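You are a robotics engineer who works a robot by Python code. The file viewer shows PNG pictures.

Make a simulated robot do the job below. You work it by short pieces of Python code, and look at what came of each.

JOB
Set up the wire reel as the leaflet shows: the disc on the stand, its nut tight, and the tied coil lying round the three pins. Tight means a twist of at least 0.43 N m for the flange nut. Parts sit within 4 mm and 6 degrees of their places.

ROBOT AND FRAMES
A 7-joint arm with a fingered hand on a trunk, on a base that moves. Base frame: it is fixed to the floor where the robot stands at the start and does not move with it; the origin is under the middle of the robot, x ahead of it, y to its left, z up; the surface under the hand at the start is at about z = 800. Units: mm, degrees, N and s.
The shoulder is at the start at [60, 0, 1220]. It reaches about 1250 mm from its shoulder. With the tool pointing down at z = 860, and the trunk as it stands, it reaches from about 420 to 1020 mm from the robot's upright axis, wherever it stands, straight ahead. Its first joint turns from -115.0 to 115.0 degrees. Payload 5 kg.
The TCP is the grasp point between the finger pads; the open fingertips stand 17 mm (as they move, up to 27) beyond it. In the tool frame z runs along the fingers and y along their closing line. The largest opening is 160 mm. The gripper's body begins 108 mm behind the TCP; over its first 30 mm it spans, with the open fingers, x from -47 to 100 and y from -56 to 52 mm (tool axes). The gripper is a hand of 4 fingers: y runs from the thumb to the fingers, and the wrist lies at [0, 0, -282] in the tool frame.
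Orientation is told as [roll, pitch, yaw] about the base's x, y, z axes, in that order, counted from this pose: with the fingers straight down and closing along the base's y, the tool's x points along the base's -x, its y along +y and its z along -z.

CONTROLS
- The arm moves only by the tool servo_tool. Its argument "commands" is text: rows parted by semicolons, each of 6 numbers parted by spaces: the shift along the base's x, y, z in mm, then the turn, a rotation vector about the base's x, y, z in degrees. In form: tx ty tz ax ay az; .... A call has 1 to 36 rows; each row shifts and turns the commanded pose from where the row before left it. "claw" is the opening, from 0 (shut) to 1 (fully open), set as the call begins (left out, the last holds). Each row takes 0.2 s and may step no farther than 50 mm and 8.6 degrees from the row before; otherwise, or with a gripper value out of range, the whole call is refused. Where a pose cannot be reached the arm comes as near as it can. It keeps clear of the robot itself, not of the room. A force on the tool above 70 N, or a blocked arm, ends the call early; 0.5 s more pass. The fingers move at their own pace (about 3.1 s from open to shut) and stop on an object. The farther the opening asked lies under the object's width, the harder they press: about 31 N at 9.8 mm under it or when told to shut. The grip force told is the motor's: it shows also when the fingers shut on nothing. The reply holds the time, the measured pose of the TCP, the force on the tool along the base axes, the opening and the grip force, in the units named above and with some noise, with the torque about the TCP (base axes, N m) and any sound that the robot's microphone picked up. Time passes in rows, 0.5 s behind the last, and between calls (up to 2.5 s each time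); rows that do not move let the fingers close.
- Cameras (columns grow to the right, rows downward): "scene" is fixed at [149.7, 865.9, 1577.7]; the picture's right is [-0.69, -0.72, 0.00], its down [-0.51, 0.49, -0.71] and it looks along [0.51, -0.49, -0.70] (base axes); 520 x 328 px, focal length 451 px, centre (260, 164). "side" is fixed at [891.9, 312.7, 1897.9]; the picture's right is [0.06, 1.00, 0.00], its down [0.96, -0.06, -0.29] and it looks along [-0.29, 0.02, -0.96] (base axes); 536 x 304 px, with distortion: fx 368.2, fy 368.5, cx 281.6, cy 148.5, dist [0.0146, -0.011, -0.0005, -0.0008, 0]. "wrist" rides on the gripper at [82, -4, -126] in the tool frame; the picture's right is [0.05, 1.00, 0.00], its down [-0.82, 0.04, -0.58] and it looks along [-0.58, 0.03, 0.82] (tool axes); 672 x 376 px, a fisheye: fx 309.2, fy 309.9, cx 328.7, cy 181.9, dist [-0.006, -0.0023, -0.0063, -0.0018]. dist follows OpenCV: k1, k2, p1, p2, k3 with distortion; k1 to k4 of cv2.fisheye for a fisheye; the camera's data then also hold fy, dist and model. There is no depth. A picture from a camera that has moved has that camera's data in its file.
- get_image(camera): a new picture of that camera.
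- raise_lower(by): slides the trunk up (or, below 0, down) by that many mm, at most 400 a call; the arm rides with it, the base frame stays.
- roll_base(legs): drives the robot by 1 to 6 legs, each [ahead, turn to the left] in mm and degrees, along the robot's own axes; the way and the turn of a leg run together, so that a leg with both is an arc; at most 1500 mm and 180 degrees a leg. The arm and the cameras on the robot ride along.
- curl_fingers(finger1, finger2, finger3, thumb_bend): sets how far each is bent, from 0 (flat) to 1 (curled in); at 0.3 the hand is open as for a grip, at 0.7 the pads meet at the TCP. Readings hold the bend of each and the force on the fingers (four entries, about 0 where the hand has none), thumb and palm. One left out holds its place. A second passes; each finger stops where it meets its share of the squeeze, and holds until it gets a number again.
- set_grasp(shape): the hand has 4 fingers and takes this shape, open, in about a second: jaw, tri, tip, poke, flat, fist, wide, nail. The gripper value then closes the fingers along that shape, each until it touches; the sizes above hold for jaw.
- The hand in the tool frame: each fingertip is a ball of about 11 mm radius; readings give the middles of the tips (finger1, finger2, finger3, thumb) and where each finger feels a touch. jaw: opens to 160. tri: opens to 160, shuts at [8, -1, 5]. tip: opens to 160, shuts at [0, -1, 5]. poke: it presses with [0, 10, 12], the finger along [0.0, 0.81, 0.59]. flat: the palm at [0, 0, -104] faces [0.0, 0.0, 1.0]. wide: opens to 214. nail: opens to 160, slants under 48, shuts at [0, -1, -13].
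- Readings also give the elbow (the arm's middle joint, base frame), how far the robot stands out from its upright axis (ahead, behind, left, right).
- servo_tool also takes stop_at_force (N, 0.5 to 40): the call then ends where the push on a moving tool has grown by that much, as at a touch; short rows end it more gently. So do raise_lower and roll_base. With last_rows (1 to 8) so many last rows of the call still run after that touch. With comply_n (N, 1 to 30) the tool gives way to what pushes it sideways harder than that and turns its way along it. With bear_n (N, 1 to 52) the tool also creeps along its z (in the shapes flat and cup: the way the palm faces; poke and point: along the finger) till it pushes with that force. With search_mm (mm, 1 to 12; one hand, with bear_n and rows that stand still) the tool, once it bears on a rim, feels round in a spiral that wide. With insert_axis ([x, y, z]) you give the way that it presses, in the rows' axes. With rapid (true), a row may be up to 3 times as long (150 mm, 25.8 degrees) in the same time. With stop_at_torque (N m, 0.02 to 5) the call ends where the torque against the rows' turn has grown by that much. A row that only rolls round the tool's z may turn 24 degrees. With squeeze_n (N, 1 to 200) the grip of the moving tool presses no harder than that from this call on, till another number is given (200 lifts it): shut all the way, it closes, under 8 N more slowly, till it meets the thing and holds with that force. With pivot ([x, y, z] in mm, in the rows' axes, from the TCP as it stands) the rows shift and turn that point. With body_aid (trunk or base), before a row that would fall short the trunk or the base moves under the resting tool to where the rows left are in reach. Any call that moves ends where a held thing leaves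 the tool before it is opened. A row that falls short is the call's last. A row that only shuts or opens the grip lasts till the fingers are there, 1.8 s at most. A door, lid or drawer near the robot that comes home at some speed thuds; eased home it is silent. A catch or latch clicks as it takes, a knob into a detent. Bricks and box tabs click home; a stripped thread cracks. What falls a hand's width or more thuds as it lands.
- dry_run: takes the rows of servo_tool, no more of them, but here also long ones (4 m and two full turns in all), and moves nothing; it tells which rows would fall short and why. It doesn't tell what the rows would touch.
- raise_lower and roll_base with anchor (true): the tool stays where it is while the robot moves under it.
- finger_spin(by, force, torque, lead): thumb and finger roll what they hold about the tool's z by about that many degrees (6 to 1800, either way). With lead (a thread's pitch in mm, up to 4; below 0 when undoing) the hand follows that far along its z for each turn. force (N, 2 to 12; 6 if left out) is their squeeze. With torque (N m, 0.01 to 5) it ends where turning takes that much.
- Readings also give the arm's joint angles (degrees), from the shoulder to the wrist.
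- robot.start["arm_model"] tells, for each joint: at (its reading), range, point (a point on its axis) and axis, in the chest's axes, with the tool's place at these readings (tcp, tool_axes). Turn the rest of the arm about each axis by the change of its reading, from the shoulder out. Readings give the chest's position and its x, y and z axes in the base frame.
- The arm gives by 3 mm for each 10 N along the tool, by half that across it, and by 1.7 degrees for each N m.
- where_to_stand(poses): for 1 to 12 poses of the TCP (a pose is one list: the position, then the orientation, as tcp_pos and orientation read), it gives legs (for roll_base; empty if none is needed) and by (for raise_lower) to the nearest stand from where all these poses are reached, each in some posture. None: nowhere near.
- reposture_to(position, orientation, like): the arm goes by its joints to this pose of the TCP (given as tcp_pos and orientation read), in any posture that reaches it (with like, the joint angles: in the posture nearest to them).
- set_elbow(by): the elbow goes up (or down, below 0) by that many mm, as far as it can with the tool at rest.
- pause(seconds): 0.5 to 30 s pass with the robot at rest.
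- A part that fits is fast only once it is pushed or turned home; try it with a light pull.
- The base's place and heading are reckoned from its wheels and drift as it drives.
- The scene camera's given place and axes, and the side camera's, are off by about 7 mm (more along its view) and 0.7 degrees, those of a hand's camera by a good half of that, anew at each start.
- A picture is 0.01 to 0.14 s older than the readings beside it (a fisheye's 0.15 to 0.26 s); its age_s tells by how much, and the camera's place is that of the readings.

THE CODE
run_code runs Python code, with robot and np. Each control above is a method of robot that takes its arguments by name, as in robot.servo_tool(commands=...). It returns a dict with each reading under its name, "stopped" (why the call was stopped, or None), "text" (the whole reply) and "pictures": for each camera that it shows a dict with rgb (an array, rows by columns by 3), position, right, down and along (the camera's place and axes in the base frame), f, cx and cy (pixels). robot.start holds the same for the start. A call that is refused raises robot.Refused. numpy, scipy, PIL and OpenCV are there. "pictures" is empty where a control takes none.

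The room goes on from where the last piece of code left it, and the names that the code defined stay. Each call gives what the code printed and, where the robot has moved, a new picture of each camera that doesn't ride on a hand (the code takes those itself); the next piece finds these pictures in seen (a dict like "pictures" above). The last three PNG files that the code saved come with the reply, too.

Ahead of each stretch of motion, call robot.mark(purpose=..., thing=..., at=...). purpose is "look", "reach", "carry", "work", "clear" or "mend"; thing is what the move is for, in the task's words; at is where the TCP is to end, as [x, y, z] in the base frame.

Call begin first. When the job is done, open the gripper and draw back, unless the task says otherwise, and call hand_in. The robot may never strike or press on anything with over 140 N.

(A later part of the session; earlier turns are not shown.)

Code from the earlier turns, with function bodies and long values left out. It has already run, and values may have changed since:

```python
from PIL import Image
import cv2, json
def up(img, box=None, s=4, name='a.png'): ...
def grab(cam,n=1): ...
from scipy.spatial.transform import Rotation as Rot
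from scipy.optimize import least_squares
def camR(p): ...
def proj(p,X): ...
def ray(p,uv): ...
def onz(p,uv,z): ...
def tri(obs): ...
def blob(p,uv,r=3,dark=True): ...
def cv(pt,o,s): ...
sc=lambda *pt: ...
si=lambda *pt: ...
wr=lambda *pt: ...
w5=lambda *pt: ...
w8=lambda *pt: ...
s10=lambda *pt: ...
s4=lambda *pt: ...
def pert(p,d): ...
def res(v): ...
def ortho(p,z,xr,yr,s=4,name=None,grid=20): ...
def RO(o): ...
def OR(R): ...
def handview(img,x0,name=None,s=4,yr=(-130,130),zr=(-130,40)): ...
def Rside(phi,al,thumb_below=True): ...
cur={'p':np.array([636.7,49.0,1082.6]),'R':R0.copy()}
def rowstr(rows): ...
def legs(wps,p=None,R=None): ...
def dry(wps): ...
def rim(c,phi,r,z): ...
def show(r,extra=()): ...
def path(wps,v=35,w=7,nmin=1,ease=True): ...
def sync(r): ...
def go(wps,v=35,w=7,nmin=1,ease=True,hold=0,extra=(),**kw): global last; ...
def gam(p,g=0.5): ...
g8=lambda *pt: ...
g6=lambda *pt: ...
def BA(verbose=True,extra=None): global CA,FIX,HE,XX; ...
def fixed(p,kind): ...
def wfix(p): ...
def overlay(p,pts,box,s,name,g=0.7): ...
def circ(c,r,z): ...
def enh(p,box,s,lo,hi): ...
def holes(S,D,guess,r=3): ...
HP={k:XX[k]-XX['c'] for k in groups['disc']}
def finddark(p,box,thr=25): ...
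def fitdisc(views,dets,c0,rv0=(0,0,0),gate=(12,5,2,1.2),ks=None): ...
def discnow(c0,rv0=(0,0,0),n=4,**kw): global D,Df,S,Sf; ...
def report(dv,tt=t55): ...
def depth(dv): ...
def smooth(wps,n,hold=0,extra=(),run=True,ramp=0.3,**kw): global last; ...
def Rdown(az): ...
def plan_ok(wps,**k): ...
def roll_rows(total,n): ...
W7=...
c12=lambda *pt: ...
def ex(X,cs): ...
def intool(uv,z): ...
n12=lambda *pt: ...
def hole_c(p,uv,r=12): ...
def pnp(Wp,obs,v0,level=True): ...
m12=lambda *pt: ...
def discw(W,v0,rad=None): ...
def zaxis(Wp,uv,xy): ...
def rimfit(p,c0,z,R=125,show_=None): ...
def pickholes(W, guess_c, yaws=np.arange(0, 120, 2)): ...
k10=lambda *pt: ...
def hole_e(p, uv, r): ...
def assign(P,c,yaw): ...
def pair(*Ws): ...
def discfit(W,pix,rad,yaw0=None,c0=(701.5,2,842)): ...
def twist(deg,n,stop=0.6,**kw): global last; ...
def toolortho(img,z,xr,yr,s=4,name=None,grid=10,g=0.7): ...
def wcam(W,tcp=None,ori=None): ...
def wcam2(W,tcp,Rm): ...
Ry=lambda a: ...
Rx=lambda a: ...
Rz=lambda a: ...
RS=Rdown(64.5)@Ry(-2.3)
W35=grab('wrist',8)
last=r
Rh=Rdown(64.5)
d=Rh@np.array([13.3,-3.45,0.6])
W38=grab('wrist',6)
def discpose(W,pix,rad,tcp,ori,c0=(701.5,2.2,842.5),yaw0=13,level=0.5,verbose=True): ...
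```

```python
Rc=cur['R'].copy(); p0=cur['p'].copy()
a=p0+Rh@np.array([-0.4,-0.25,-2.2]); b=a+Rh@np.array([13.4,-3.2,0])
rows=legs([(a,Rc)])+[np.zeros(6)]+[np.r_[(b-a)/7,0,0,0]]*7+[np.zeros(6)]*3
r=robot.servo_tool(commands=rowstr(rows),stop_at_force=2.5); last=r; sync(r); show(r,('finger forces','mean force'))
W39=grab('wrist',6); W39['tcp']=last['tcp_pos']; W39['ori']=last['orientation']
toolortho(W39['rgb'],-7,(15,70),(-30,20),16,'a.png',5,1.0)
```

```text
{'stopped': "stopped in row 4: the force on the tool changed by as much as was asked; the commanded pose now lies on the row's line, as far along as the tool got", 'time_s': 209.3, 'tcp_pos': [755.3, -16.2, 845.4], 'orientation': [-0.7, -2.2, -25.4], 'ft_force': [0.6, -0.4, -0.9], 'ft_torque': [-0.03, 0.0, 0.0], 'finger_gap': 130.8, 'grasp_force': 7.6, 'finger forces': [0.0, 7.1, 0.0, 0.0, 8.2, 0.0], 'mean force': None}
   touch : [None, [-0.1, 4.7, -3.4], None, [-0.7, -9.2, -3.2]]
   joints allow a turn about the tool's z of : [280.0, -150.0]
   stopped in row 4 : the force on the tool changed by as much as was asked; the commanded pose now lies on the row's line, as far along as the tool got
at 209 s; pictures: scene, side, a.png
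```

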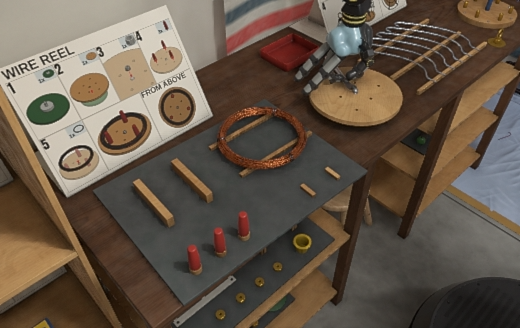

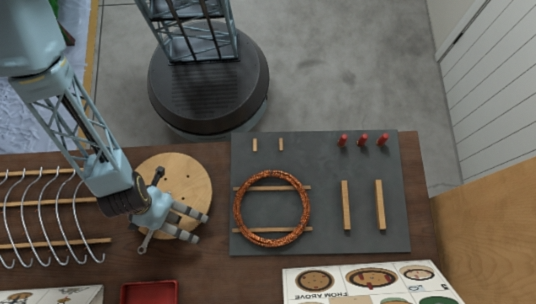

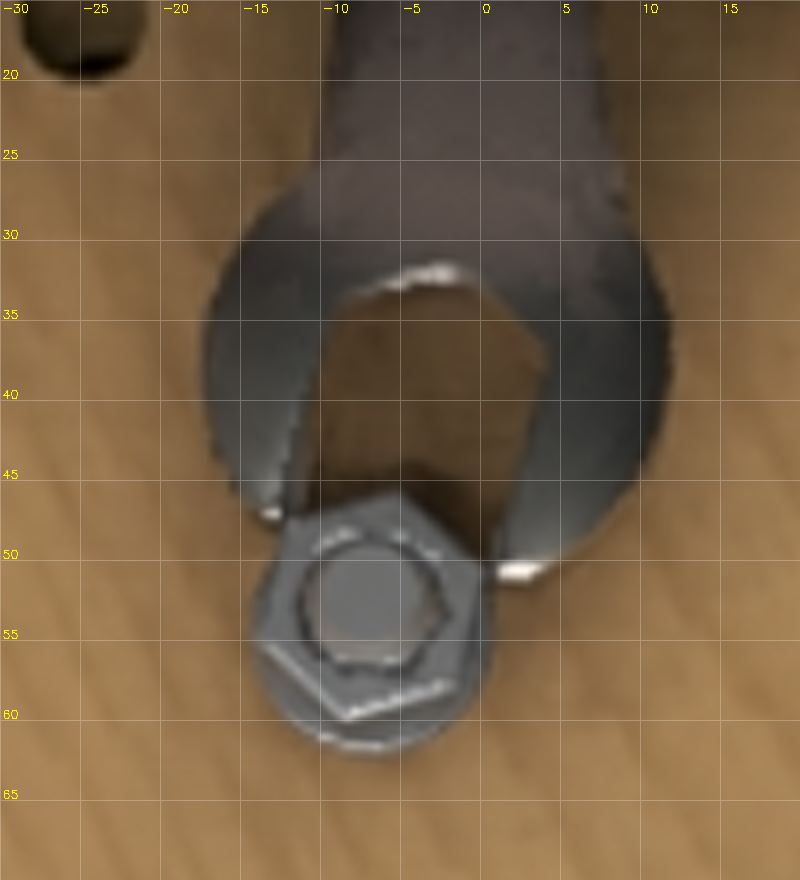

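```python
ax=np.array([np.cos(np.radians(13.3)),-np.sin(np.radians(13.3)),0]); lat=np.array([np.sin(np.radians(13.3)),np.cos(np.radians(13.3)),0])
d=Rh@(-0.9*lat-0.3*ax)
r=robot.servo_tool(commands=rowstr([np.r_[d,0,0,0]]+[np.zeros(6)]*2)); last=r; sync(r); show(r,('finger forces','mean force'))
W40=grab('wrist',8); W40['tcp']=last['tcp_pos']; W40['ori']=last['orientation']
toolortho(W40['rgb'],-7,(30,65),(-22,12),24,'a.png',5,1.0)
```

```text
{'stopped': None, 'time_s': 210.0, 'tcp_pos': [755.1, -16.7, 845.0], 'orientation': [-0.7, -2.2, -25.4], 'ft_force': [-0.3, 0.5, -1.3], 'ft_torque': [0.02, 0.02, -0.03], 'finger_gap': 130.8, 'grasp_force': 7.9, 'finger forces': [0.0, 7.5, 0.0, 0.0, 8.2, 0.1], 'mean force': [1.1, 0.29, -1.09]}
   touch : [None, [0.1, 4.4, -4.6], None, [-2.3, -8.5, -2.2]]
   joints allow a turn about the tool's z of : [290.0, -150.0]
at 210 s; pictures: scene, side, a.png
```

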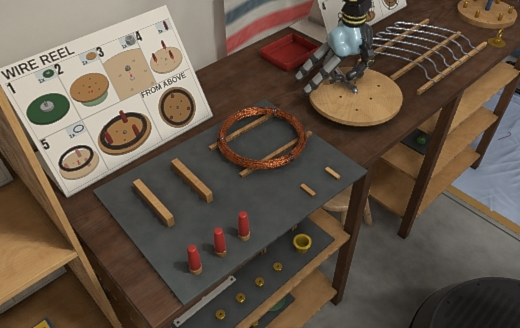

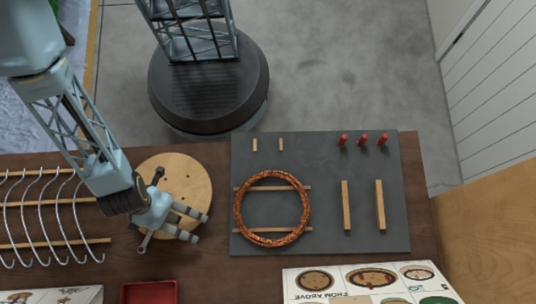

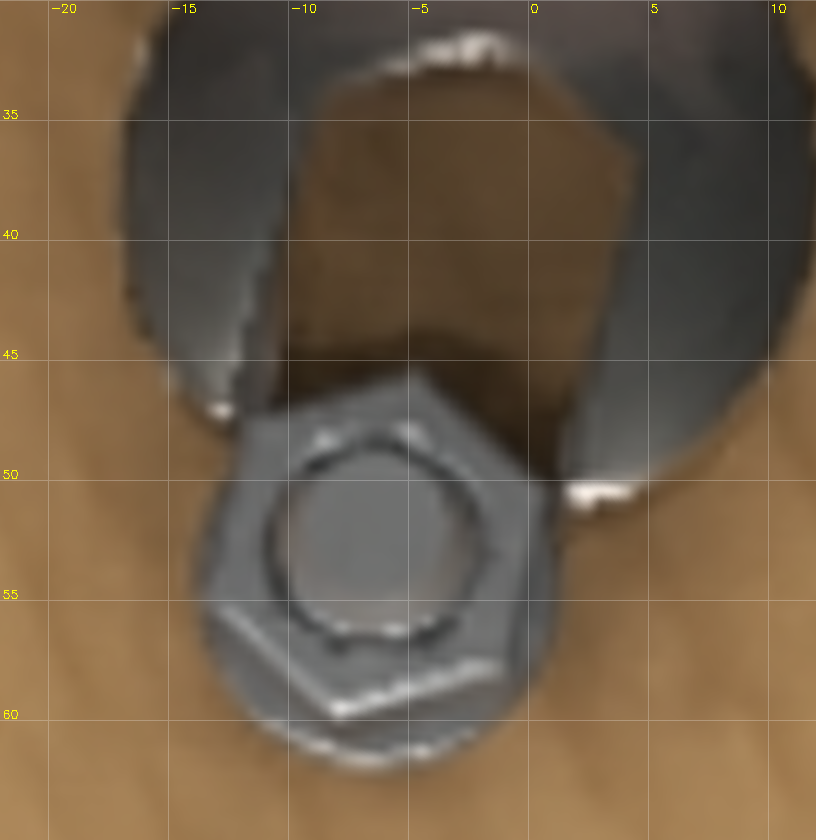

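```python
names=[k for k in globals() if k[0]=='W' and k[1:].isdigit()]
names.sort(key=lambda s:int(s[1:]))
tiles=[]
for k in names:
    w=globals()[k]
    uv=proj(wfix(w),[702,1,847])[0]; dist=np.linalg.norm(np.array(w['position'])-[702,1,847])
    el=np.degrees(np.arcsin((w['position'][2]-847)/dist))
    print(k,np.round(w['position']),uv.round(),round(dist),round(el))
```

```text
W0 [ 555.   45. 1208.] [288. 104.] 392 67
W1 [509. 379. 943.] [170. 515.] 435 13
W2 [509. 379. 943.] [170. 515.] 435 13
W3 [515. 470. 921.] [186. 525.] 510 8
W4 [524. 487. 902.] [267. 521.] 521 6
W5 [456.  -6. 896.] [321.  82.] 251 11
W6 [594. 371. 977.] [465. 351.] 407 19
W7 [569. 208. 977.] [ 105. -144.] 278 28
W8 [569. 210. 993.] [ 110. -150.] 287 30
W9 [687. -77. 982.] [330. 144.] 156 60
W10 [761. -53. 977.] [329. 152.] 153 58
W11 [767. -46. 977.] [324. 150.] 153 58
W12 [773. -42. 975.] [331. 152.] 152 57
W13 [686. -78. 974.] [330. 154.] 151 58
W14 [687. -78. 973.] [332. 155.] 149 57
W15 [686. -81. 974.] [332. 159.] 152 57
W16 [622.  17. 972.] [328. 156.] 149 57
W17 [627.  23. 969.] [328. 154.] 145 57
W18 [678. -76. 970.] [325. 157.] 147 57
W19 [619. -14. 970.] [329. 165.] 149 55
W20 [622.  -7. 970.] [328. 157.] 147 57
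W21 [706. -80. 972.] [324. 158.] 149 57
W22 [696. -80. 972.] [326. 158.] 149 57
W23 [697. -80. 989.] [328. 142.] 163 60
W24 [835. 451. 988.] [676. 199.] 490 17
W25 [834. 453. 955.] [687. 216.] 483 13
W26 [835. 453. 953.] [687. 218.] 483 13
W27 [832. 453. 954.] [688. 217.] 483 13
W28 [832. 453. 954.] [687. 218.] 482 13
W29 [795. 468. 954.] [676. 237.] 488 13
W30 [593. 459. 972.] [-36. 178.] 487 15
W31 [595. 458. 932.] [-49. 196.] 477 10
W32 [594. 458. 933.] [-50. 198.] 477 10
W33 [595. 457. 967.] [-38. 180.] 484 14
W34 [595. 457. 967.] [-38. 180.] 484 14
W35 [681.  17. 972.] [319.  31.] 128 78
W36 [681.  17. 972.] [319.  31.] 128 78
W37 [678.  18. 966.] [319.  41.] 122 76
W38 [677.  16. 966.] [325.  42.] 122 76
W39 [676.  18. 968.] [321.  43.] 125 76
W40 [676.  18. 968.] [322.  43.] 125 76
at 210 s; pictures: none, as the robot has not moved
```

```python
tiles=[]
for k in ['W9','W10','W13','W16','W17','W19','W21','W22']:
    w=globals()[k]; uv=proj(wfix(w),[701,2,847])[0]
    im=Image.fromarray(gam(w,0.7)).crop((int(uv[0])-28,int(uv[1])-28,int(uv[0])+28,int(uv[1])+28)).resize((336,336),Image.BICUBIC)
    a=np.array(im); cv2.putText(a,k,(4,16),0,0.6,(255,255,0),1); tiles.append(a)
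Image.fromarray(np.vstack([np.hstack(tiles[:4]),np.hstack(tiles[4:])])).save('a.png')
up(gam(W7,0.7),None,2,'b.png'); up(gam(W40,0.8),None,2,'c.png')
```

```text
at 210 s; pictures: a.png, b.png, c.png
```

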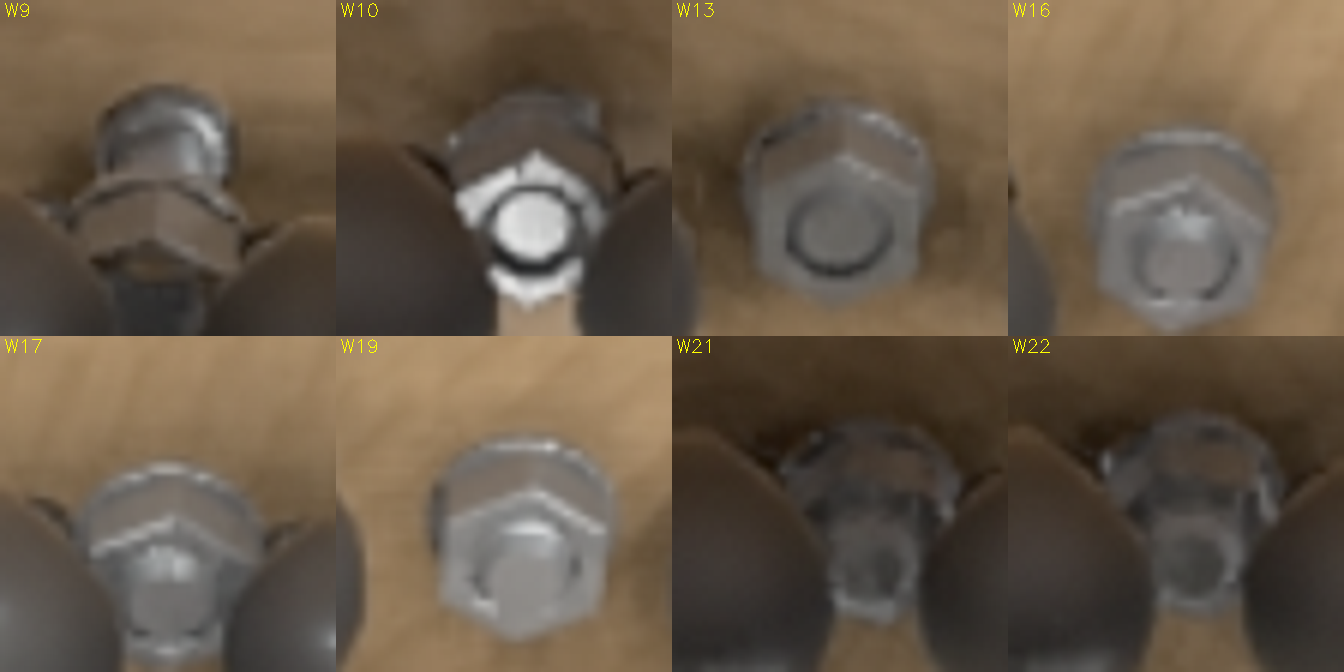

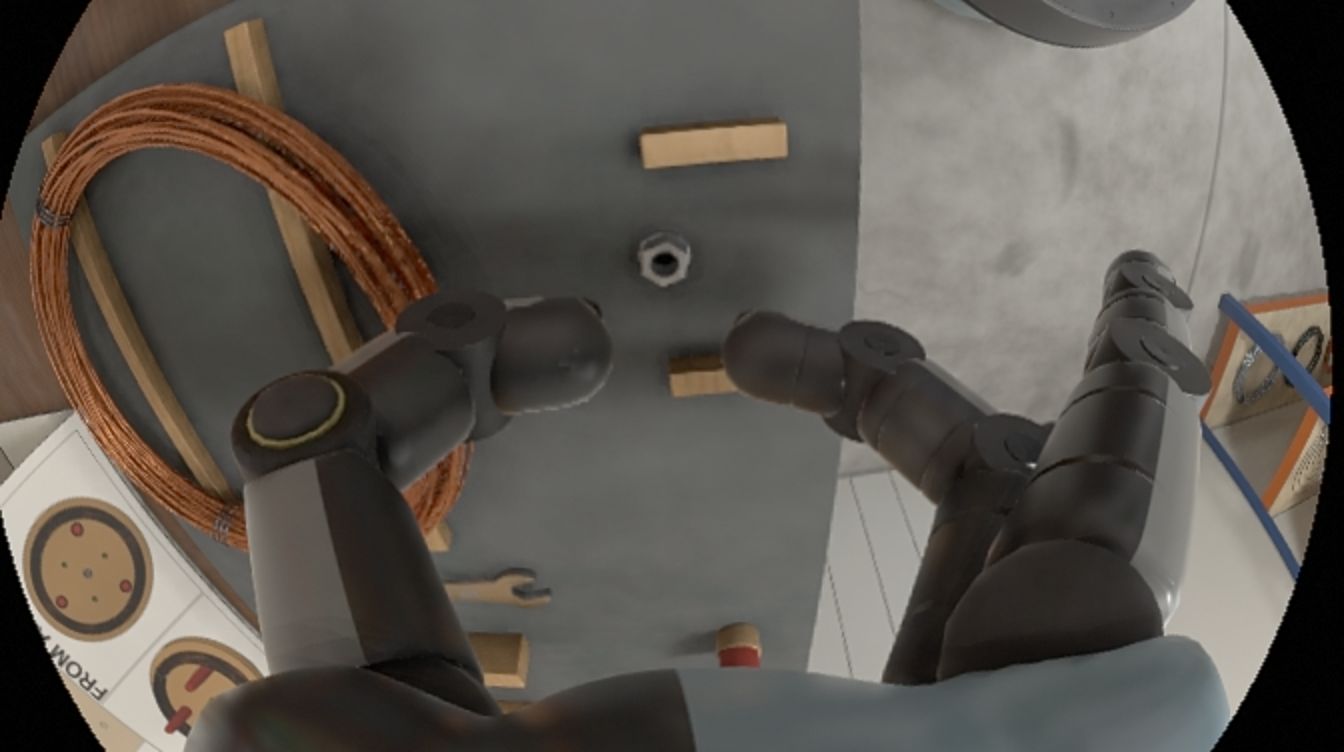

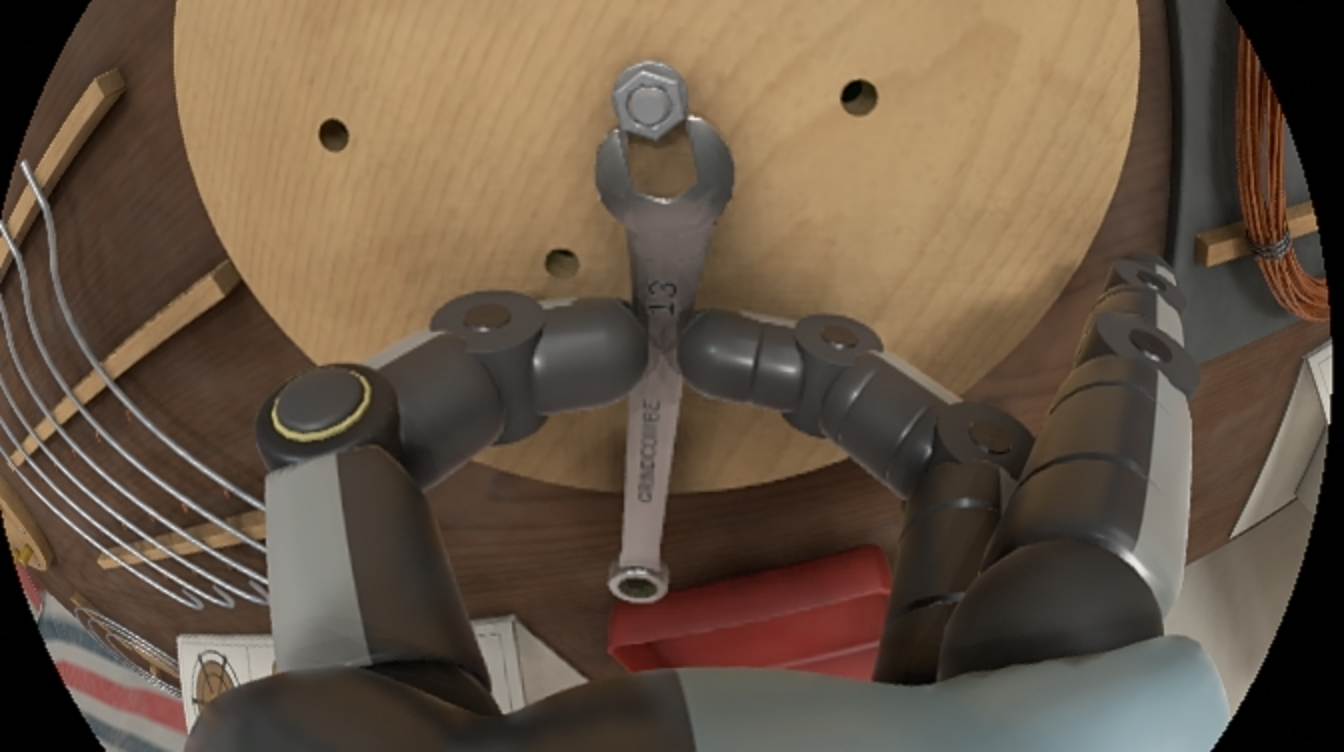

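```python
d=Rh@(-1.6*ax+np.array([0,0,-2.4]))
r=robot.servo_tool(commands=rowstr([np.r_[Rh@(-1.2*ax),0,0,0],np.r_[d-Rh@(-1.2*ax),0,0,0]]+[np.zeros(6)]*3)); last=r; sync(r); show(r,('finger forces','mean force'))
W41=grab('wrist',8); W41['tcp']=last['tcp_pos']; W41['ori']=last['orientation']
toolortho(W41['rgb'],-4,(30,65),(-22,12),24,'a.png',5,1.0)
```

```text
{'stopped': None, 'time_s': 211.1, 'tcp_pos': [756.1, -19.0, 847.7], 'orientation': [-0.7, -2.2, -25.4], 'ft_force': [0.3, 0.0, -0.5], 'ft_torque': [0.01, 0.0, -0.01], 'finger_gap': 130.8, 'grasp_force': 6.8, 'finger forces': [0.0, 6.8, 0.1, 0.0, 8.0, 0.0], 'mean force': [-0.29, 0.28, -0.51]}
   touch : [None, [-0.1, 4.8, -4.6], None, [-1.3, -9.3, -2.0]]
   joints allow a turn about the tool's z of : [280.0, -150.0]
at 211 s; pictures: scene, side, a.png
```

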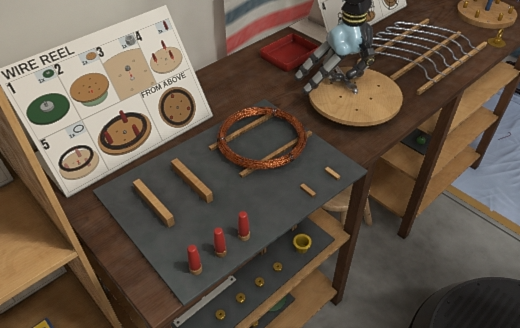

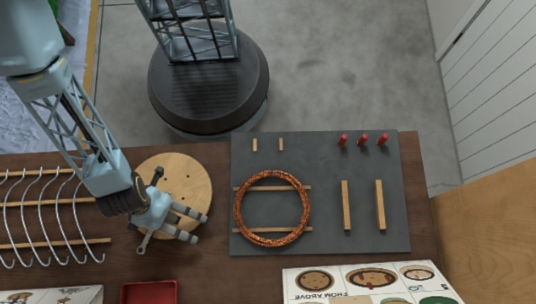

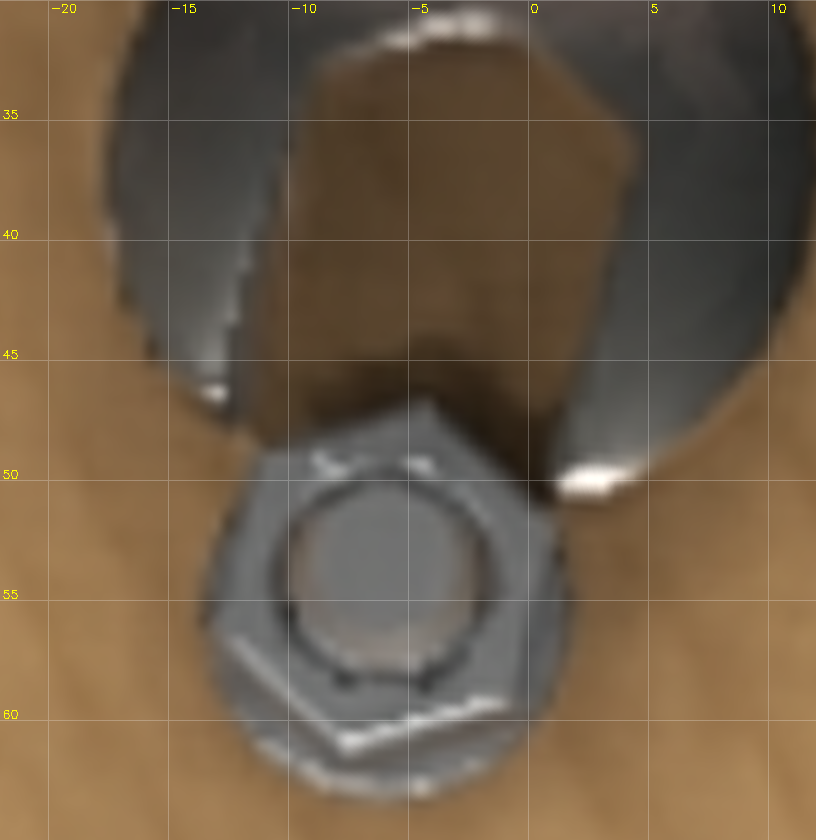

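```python
tot=Rh@np.array([15.0,-2.67,0]); first=Rh@(0.8*lat)
rows=[np.r_[first,0,0,0]]+[np.r_[(tot-first)/7,0,0,0]]*7+[np.zeros(6)]*3
r=robot.servo_tool(commands=rowstr(rows),stop_at_force=2.5); last=r; sync(r); show(r,('finger forces','mean force'))
W42=grab('wrist',8); W42['tcp']=last['tcp_pos']; W42['ori']=last['orientation']
toolortho(W42['rgb'],-4,(22,62),(-22,12),22,'a.png',5,1.0)
```

```text
{'stopped': "stopped in row 7: the force on the tool changed by as much as was asked; the commanded pose now lies on the row's line, as far along as the tool got", 'time_s': 213.1, 'tcp_pos': [747.0, -16.4, 847.2], 'orientation': [-0.7, -2.0, -25.4], 'ft_force': [-3.4, 0.5, -0.4], 'ft_torque': [0.0, 0.01, -0.05], 'finger_gap': 130.8, 'grasp_force': 7.4, 'finger forces': [0.0, 7.0, 0.0, 0.0, 8.4, 0.1], 'mean force': None}
   touch : [None, [0.5, 5.5, -2.8], None, [-2.4, -8.9, -2.6]]
   joints allow a turn about the tool's z of : [290.0, -150.0]
   stopped in row 7 : the force on the tool changed by as much as was asked; the commanded pose now lies on the row's line, as far along as the tool got
at 213 s; pictures: scene, side, a.png
```

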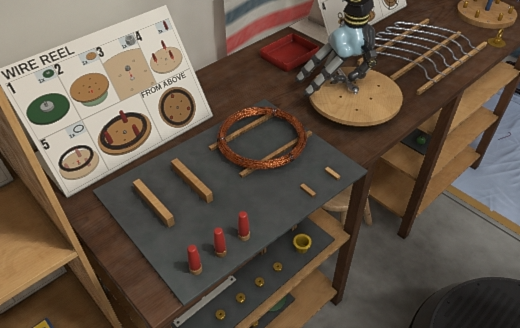

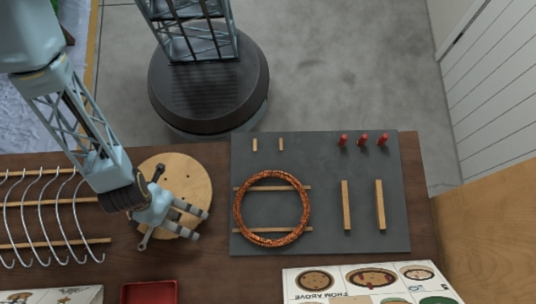

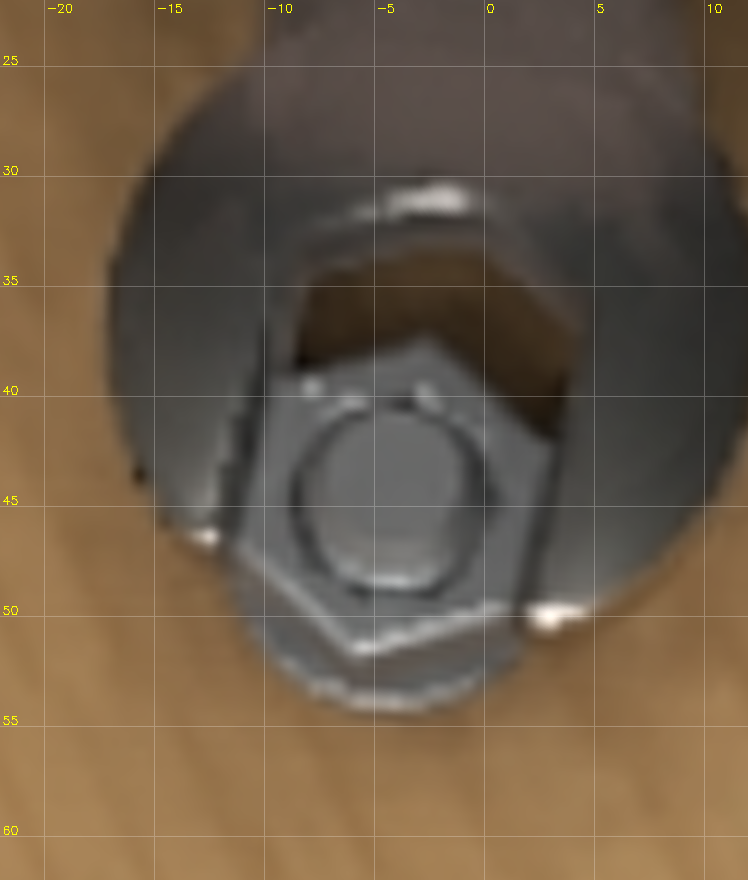

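```python
ax=np.array([np.cos(np.radians(12)),-np.sin(np.radians(12)),0]); lat=np.array([np.sin(np.radians(12)),np.cos(np.radians(12)),0])
tot=Rh@(5.5*ax+0.3*lat+np.array([0,0,1.0]))
rows=[np.r_[tot/4,0,0,0]]*4+[np.zeros(6)]*3
r=robot.servo_tool(commands=rowstr(rows),stop_at_force=9); last=r; sync(r); show(r,('finger forces','mean force'))
W43=grab('wrist',8); W43['tcp']=last['tcp_pos']; W43['ori']=last['orientation']
toolortho(W43['rgb'],-5,(22,62),(-22,12),22,'a.png',5,1.0); up(gam(W43,0.8),None,2,'b.png')
```

```text
{'stopped': None, 'time_s': 214.6, 'tcp_pos': [742.8, -15.5, 847.4], 'orientation': [-0.7, -2.1, -25.3], 'ft_force': [3.0, -2.2, -0.8], 'ft_torque': [-0.04, 0.04, 0.01], 'finger_gap': 130.8, 'grasp_force': 8.6, 'finger forces': [0.0, 7.0, 0.1, 0.0, 8.7, 0.0], 'mean force': [1.98, -1.82, -0.82]}
   touch : [None, [1.4, 5.3, -3.0], None, [-2.4, -9.3, -3.2]]
   joints allow a turn about the tool's z of : [290.0, -160.0]
at 215 s; pictures: scene, side, a.png, b.png
```

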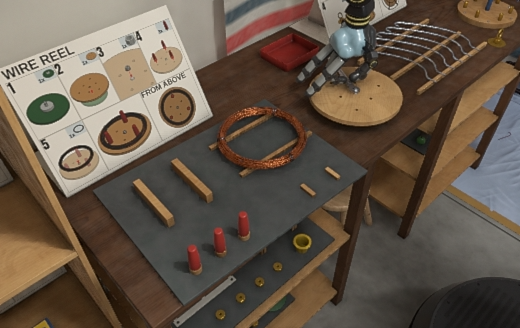

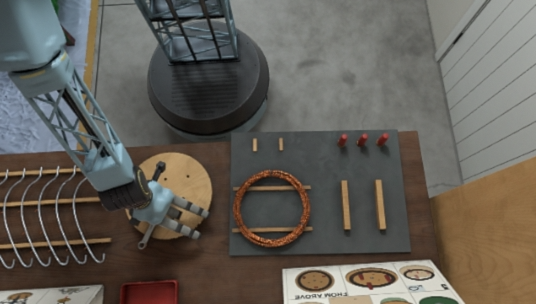

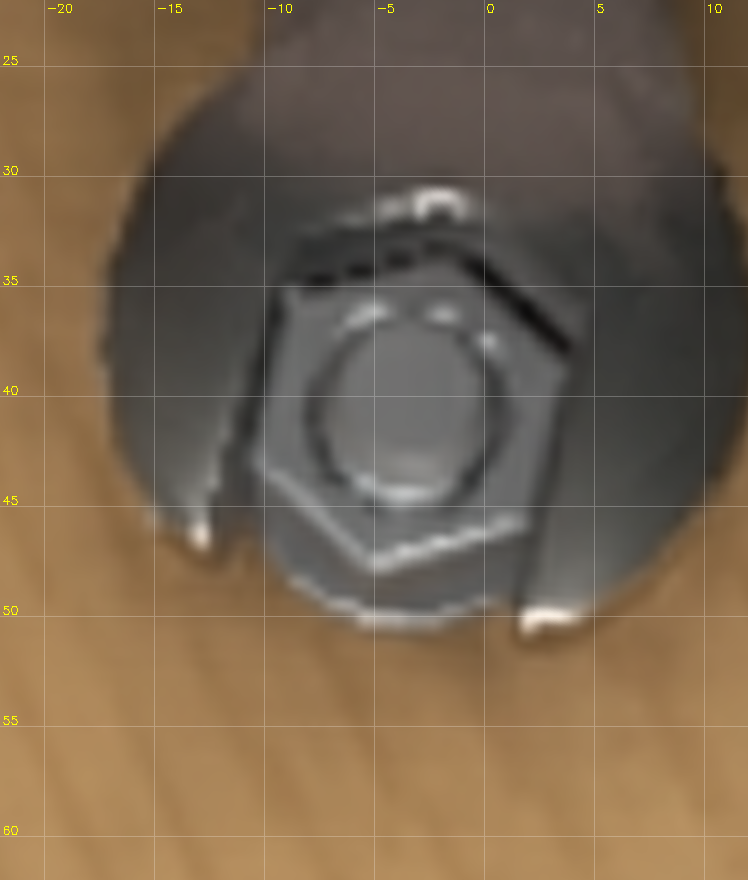

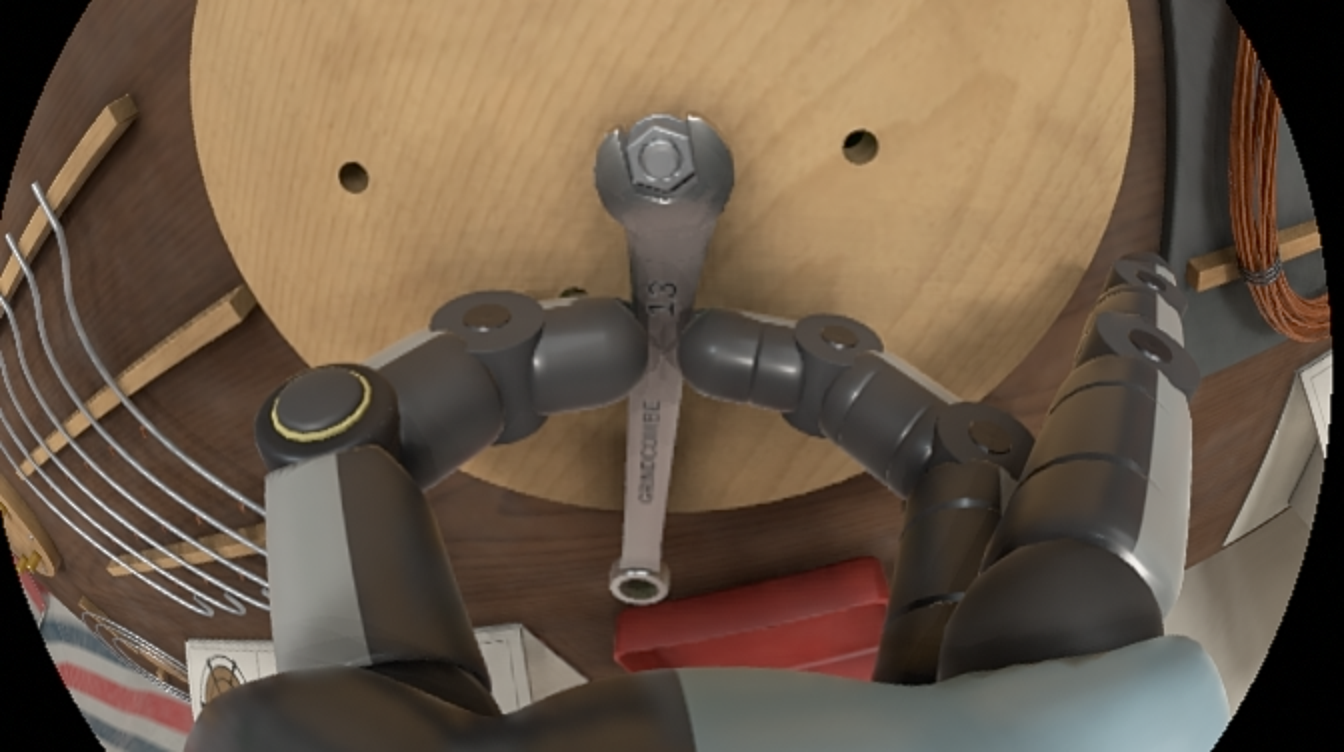

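```python
rows=[np.r_[Rh@(-0.3*ax-0.7*lat+np.array([0,0,0.6])),0,0,0]]+[np.r_[0,0,-0.9,0,0,0]]*3+[np.zeros(6)]*3
r=robot.servo_tool(commands=rowstr(rows),stop_at_force=6); last=r; sync(r); show(r,('finger forces','mean force'))
W44=grab('wrist',8); W44['tcp']=last['tcp_pos']; W44['ori']=last['orientation']
toolortho(W44['rgb'],-5,(22,62),(-22,12),22,'a.png',5,1.0); up(gam(W44,0.8),None,2,'b.png')
```

```text
{'stopped': None, 'time_s': 216.2, 'tcp_pos': [741.7, -15.0, 844.3], 'orientation': [-0.7, -2.2, -25.3], 'ft_force': [-0.1, -0.6, 0.4], 'ft_torque': [0.01, 0.06, -0.02], 'finger_gap': 130.8, 'grasp_force': 7.9, 'finger forces': [0.0, 4.5, 0.0, 0.0, 12.0, 0.0], 'mean force': [0.62, -0.97, 0.17]}
   touch : [None, [-3.2, 5.7, -2.3], None, [-2.8, -8.9, -2.9]]
   joints allow a turn about the tool's z of : [290.0, -160.0]
at 216 s; pictures: scene, side, a.png, b.png
```

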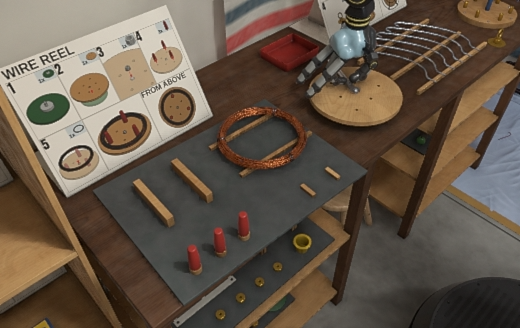

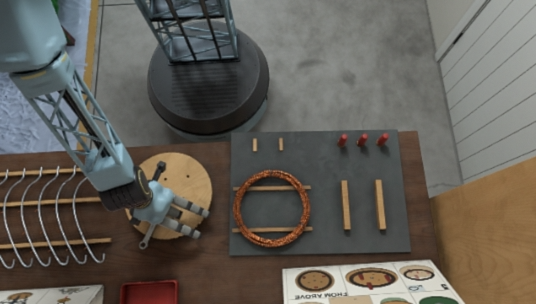

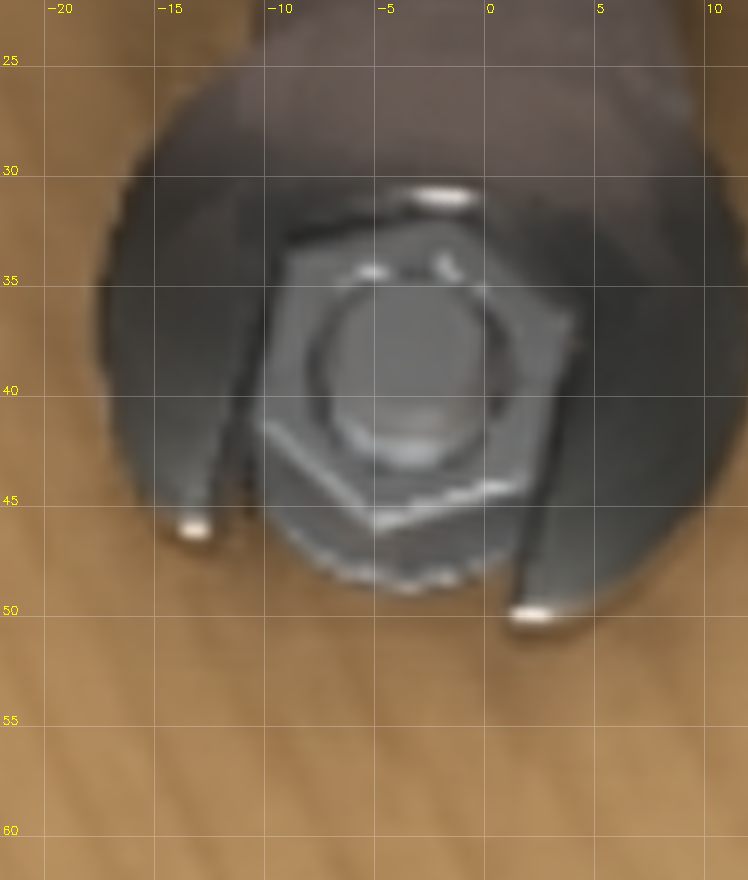

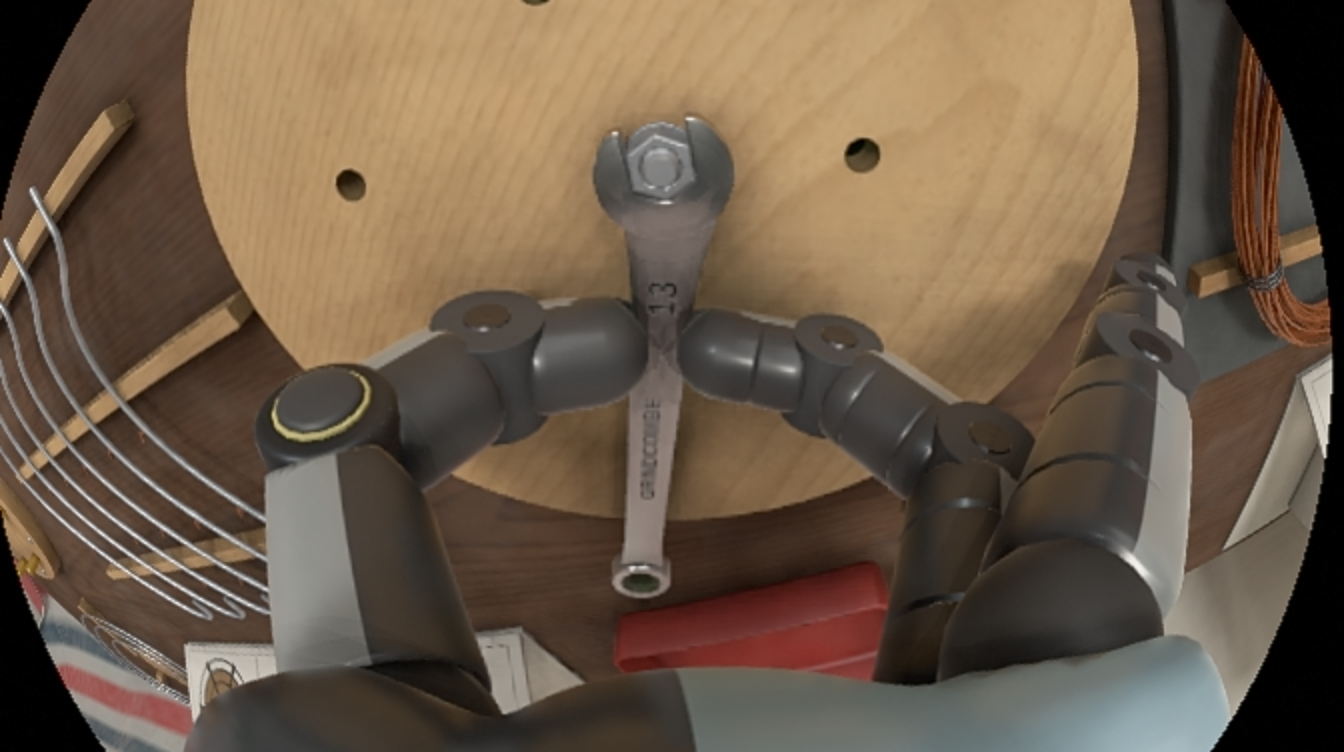

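```python
NT=np.array([38.8,-3.2,-5.0])
def nut_torque(r):
    Rm=RO(r['orientation']); rv=-(Rm@NT); F=np.array(r.get('mean force') or r['ft_force'])
    return r['ft_torque'][2]+np.cross(rv/1000,F)[2]
def turn(deg,n,hold=4,**kw):
    global last
    pv=RO(last['orientation'])@NT
    r=robot.servo_tool(commands=rowstr([np.array([0,0,0,0,0,-deg/n])]*n+[np.zeros(6)]*hold),pivot=[float(v) for v in pv],**kw); last=r; sync(r)
    show(r,('finger forces','mean force','fingertips')); print('twist on nut',round(nut_torque(r),3)); return r
r=turn(8,5,stop_at_torque=0.6)
W45=grab('wrist',6); W45['tcp']=last['tcp_pos']; W45['ori']=last['orientation']
toolortho(W45['rgb'],-5,(22,62),(-22,12),22,'a.png',5,1.0); up(gam(W45,0.8),None,2,'b.png')
```

```text
{'stopped': None, 'time_s': 218.1, 'tcp_pos': [739.2, -19.0, 843.5], 'orientation': [-0.2, -2.1, -33.4], 'ft_force': [2.5, 3.0, 0.3], 'ft_torque': [-0.02, 0.01, 0.07], 'finger_gap': 130.1, 'grasp_force': 5.6, 'finger forces': [0.0, 6.1, 0.0, 0.1, 5.6, 0.0], 'mean force': [2.61, 1.9, -0.54], 'fingertips': [[30.2, 125.0, -14.7], [0.2, 12.8, -12.3], [-30.2, 126.5, -16.5], [-0.8, -17.2, -13.1]]}
   touch : [None, [-6.1, 6.0, -2.3], None, [-2.2, -9.4, -2.1]]
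   joints allow a turn about the tool's z of : [280.0, -160.0]
twist on nut 0.184
at 218 s; pictures: scene, side, a.png, b.png
```

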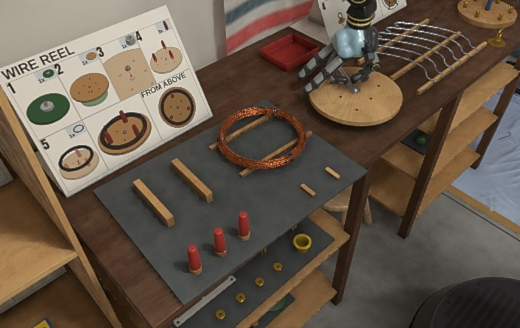

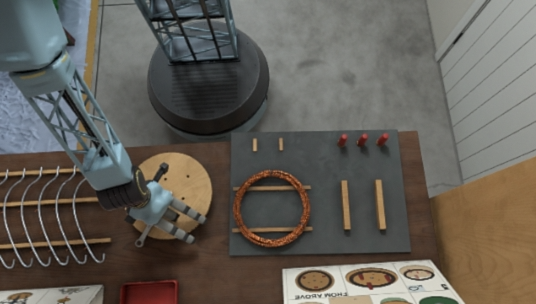

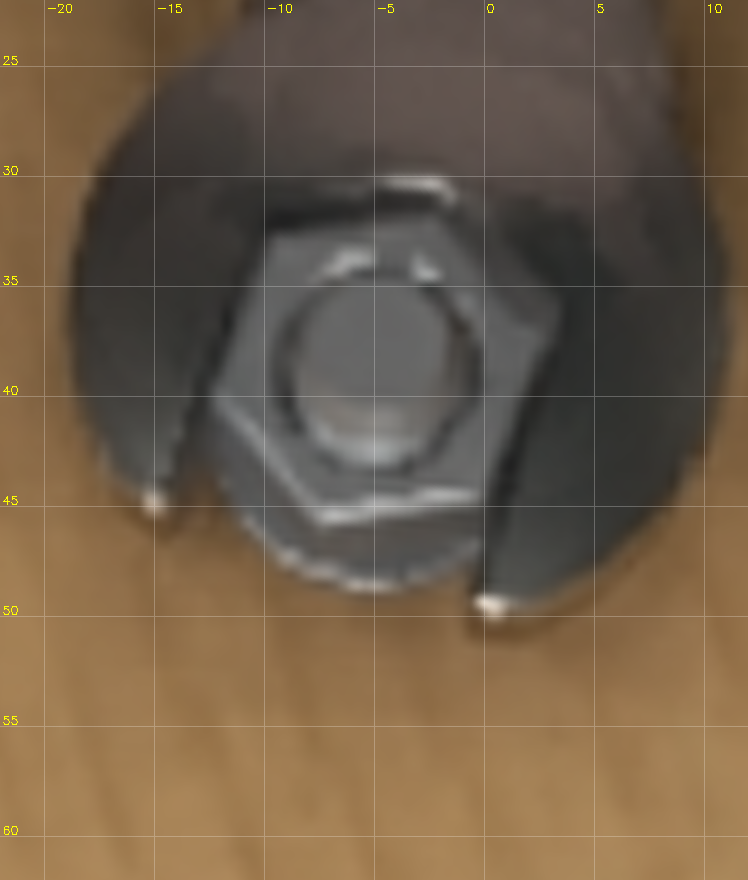

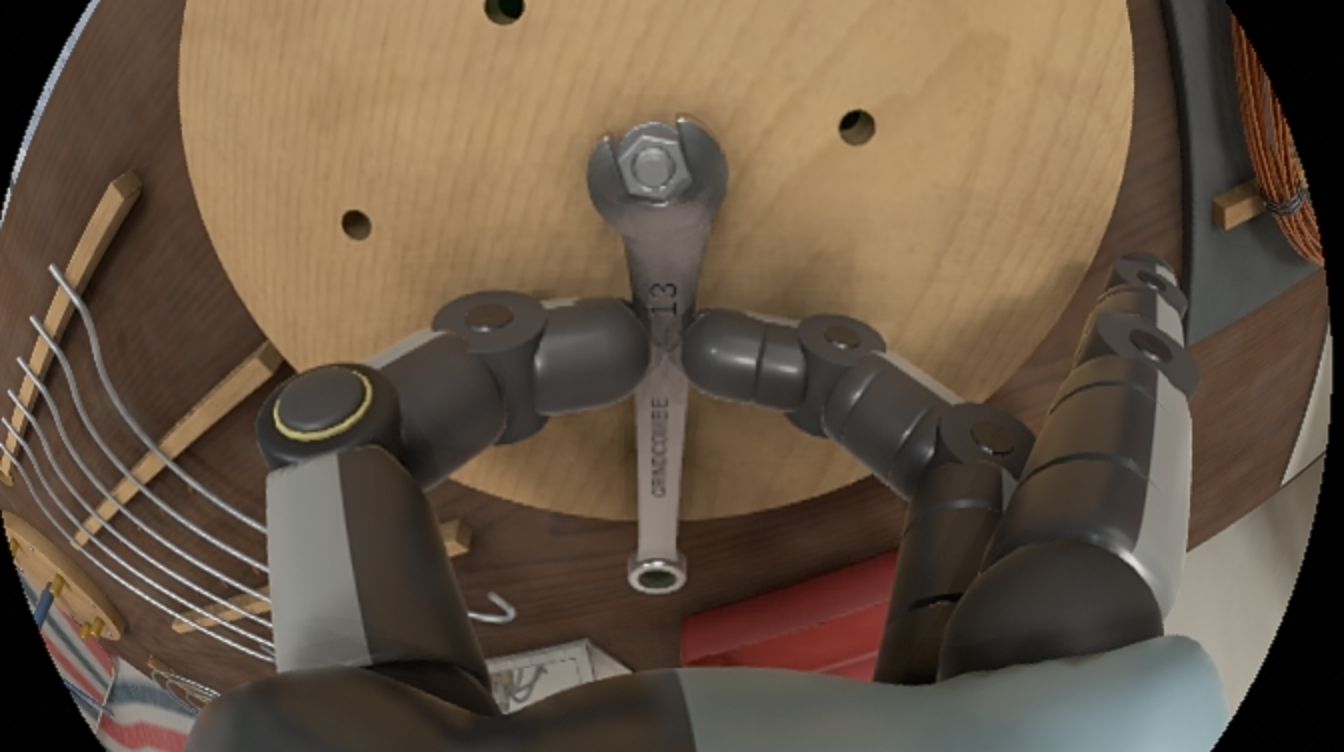

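```python
def push(dy,deg,n,hold=4,dx=0,**kw):
    global last
    Rm=RO(last['orientation']); yaw=last['orientation'][2]; Rl=Rdown(yaw+90); pv=Rm@NT
    d=Rl@np.array([dx,-dy,0])
    r=robot.servo_tool(commands=rowstr([np.r_[d/n,0,0,-deg/n]]*n+[np.zeros(6)]*hold),pivot=[float(v) for v in pv],**kw); last=r; sync(r)
    show(r,('finger forces','mean force','fingertips')); print('twist on nut',round(nut_torque(r),3),'force in tool',(Rl.T@np.array(r.get('mean force') or r['ft_force'])).round(1)); return r
NT=np.array([38.5,-4.6,-5.0])
r=push(3.0,3,5)
W46=grab('wrist',6); W46['tcp']=last['tcp_pos']; W46['ori']=last['orientation']
toolortho(W46['rgb'],-5,(22,62),(-22,14),22,'a.png',5,1.0); up(gam(W46,0.8),None,2,'b.png')
```

```text
{'stopped': None, 'time_s': 220.0, 'tcp_pos': [738.8, -22.1, 844.9], 'orientation': [-0.4, -2.1, -36.4], 'ft_force': [3.5, 5.2, -1.6], 'ft_torque': [0.04, -0.04, 0.06], 'finger_gap': 129.5, 'grasp_force': 5.9, 'finger forces': [0.1, 7.7, 0.0, 0.1, 3.1, 0.0], 'mean force': [3.22, 6.48, -1.9], 'fingertips': [[30.2, 125.0, -14.7], [0.2, 13.9, -11.1], [-30.2, 126.5, -16.5], [-0.5, -16.1, -12.4]]}
   touch : [None, [-6.6, 7.4, -1.0], None, [5.2, -8.2, -1.8]]
   joints allow a turn about the tool's z of : [280.0, -170.0]
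twist on nut 0.341 force in tool [0.9 7.2 1.9]
at 220 s; pictures: scene, side, a.png, b.png
```

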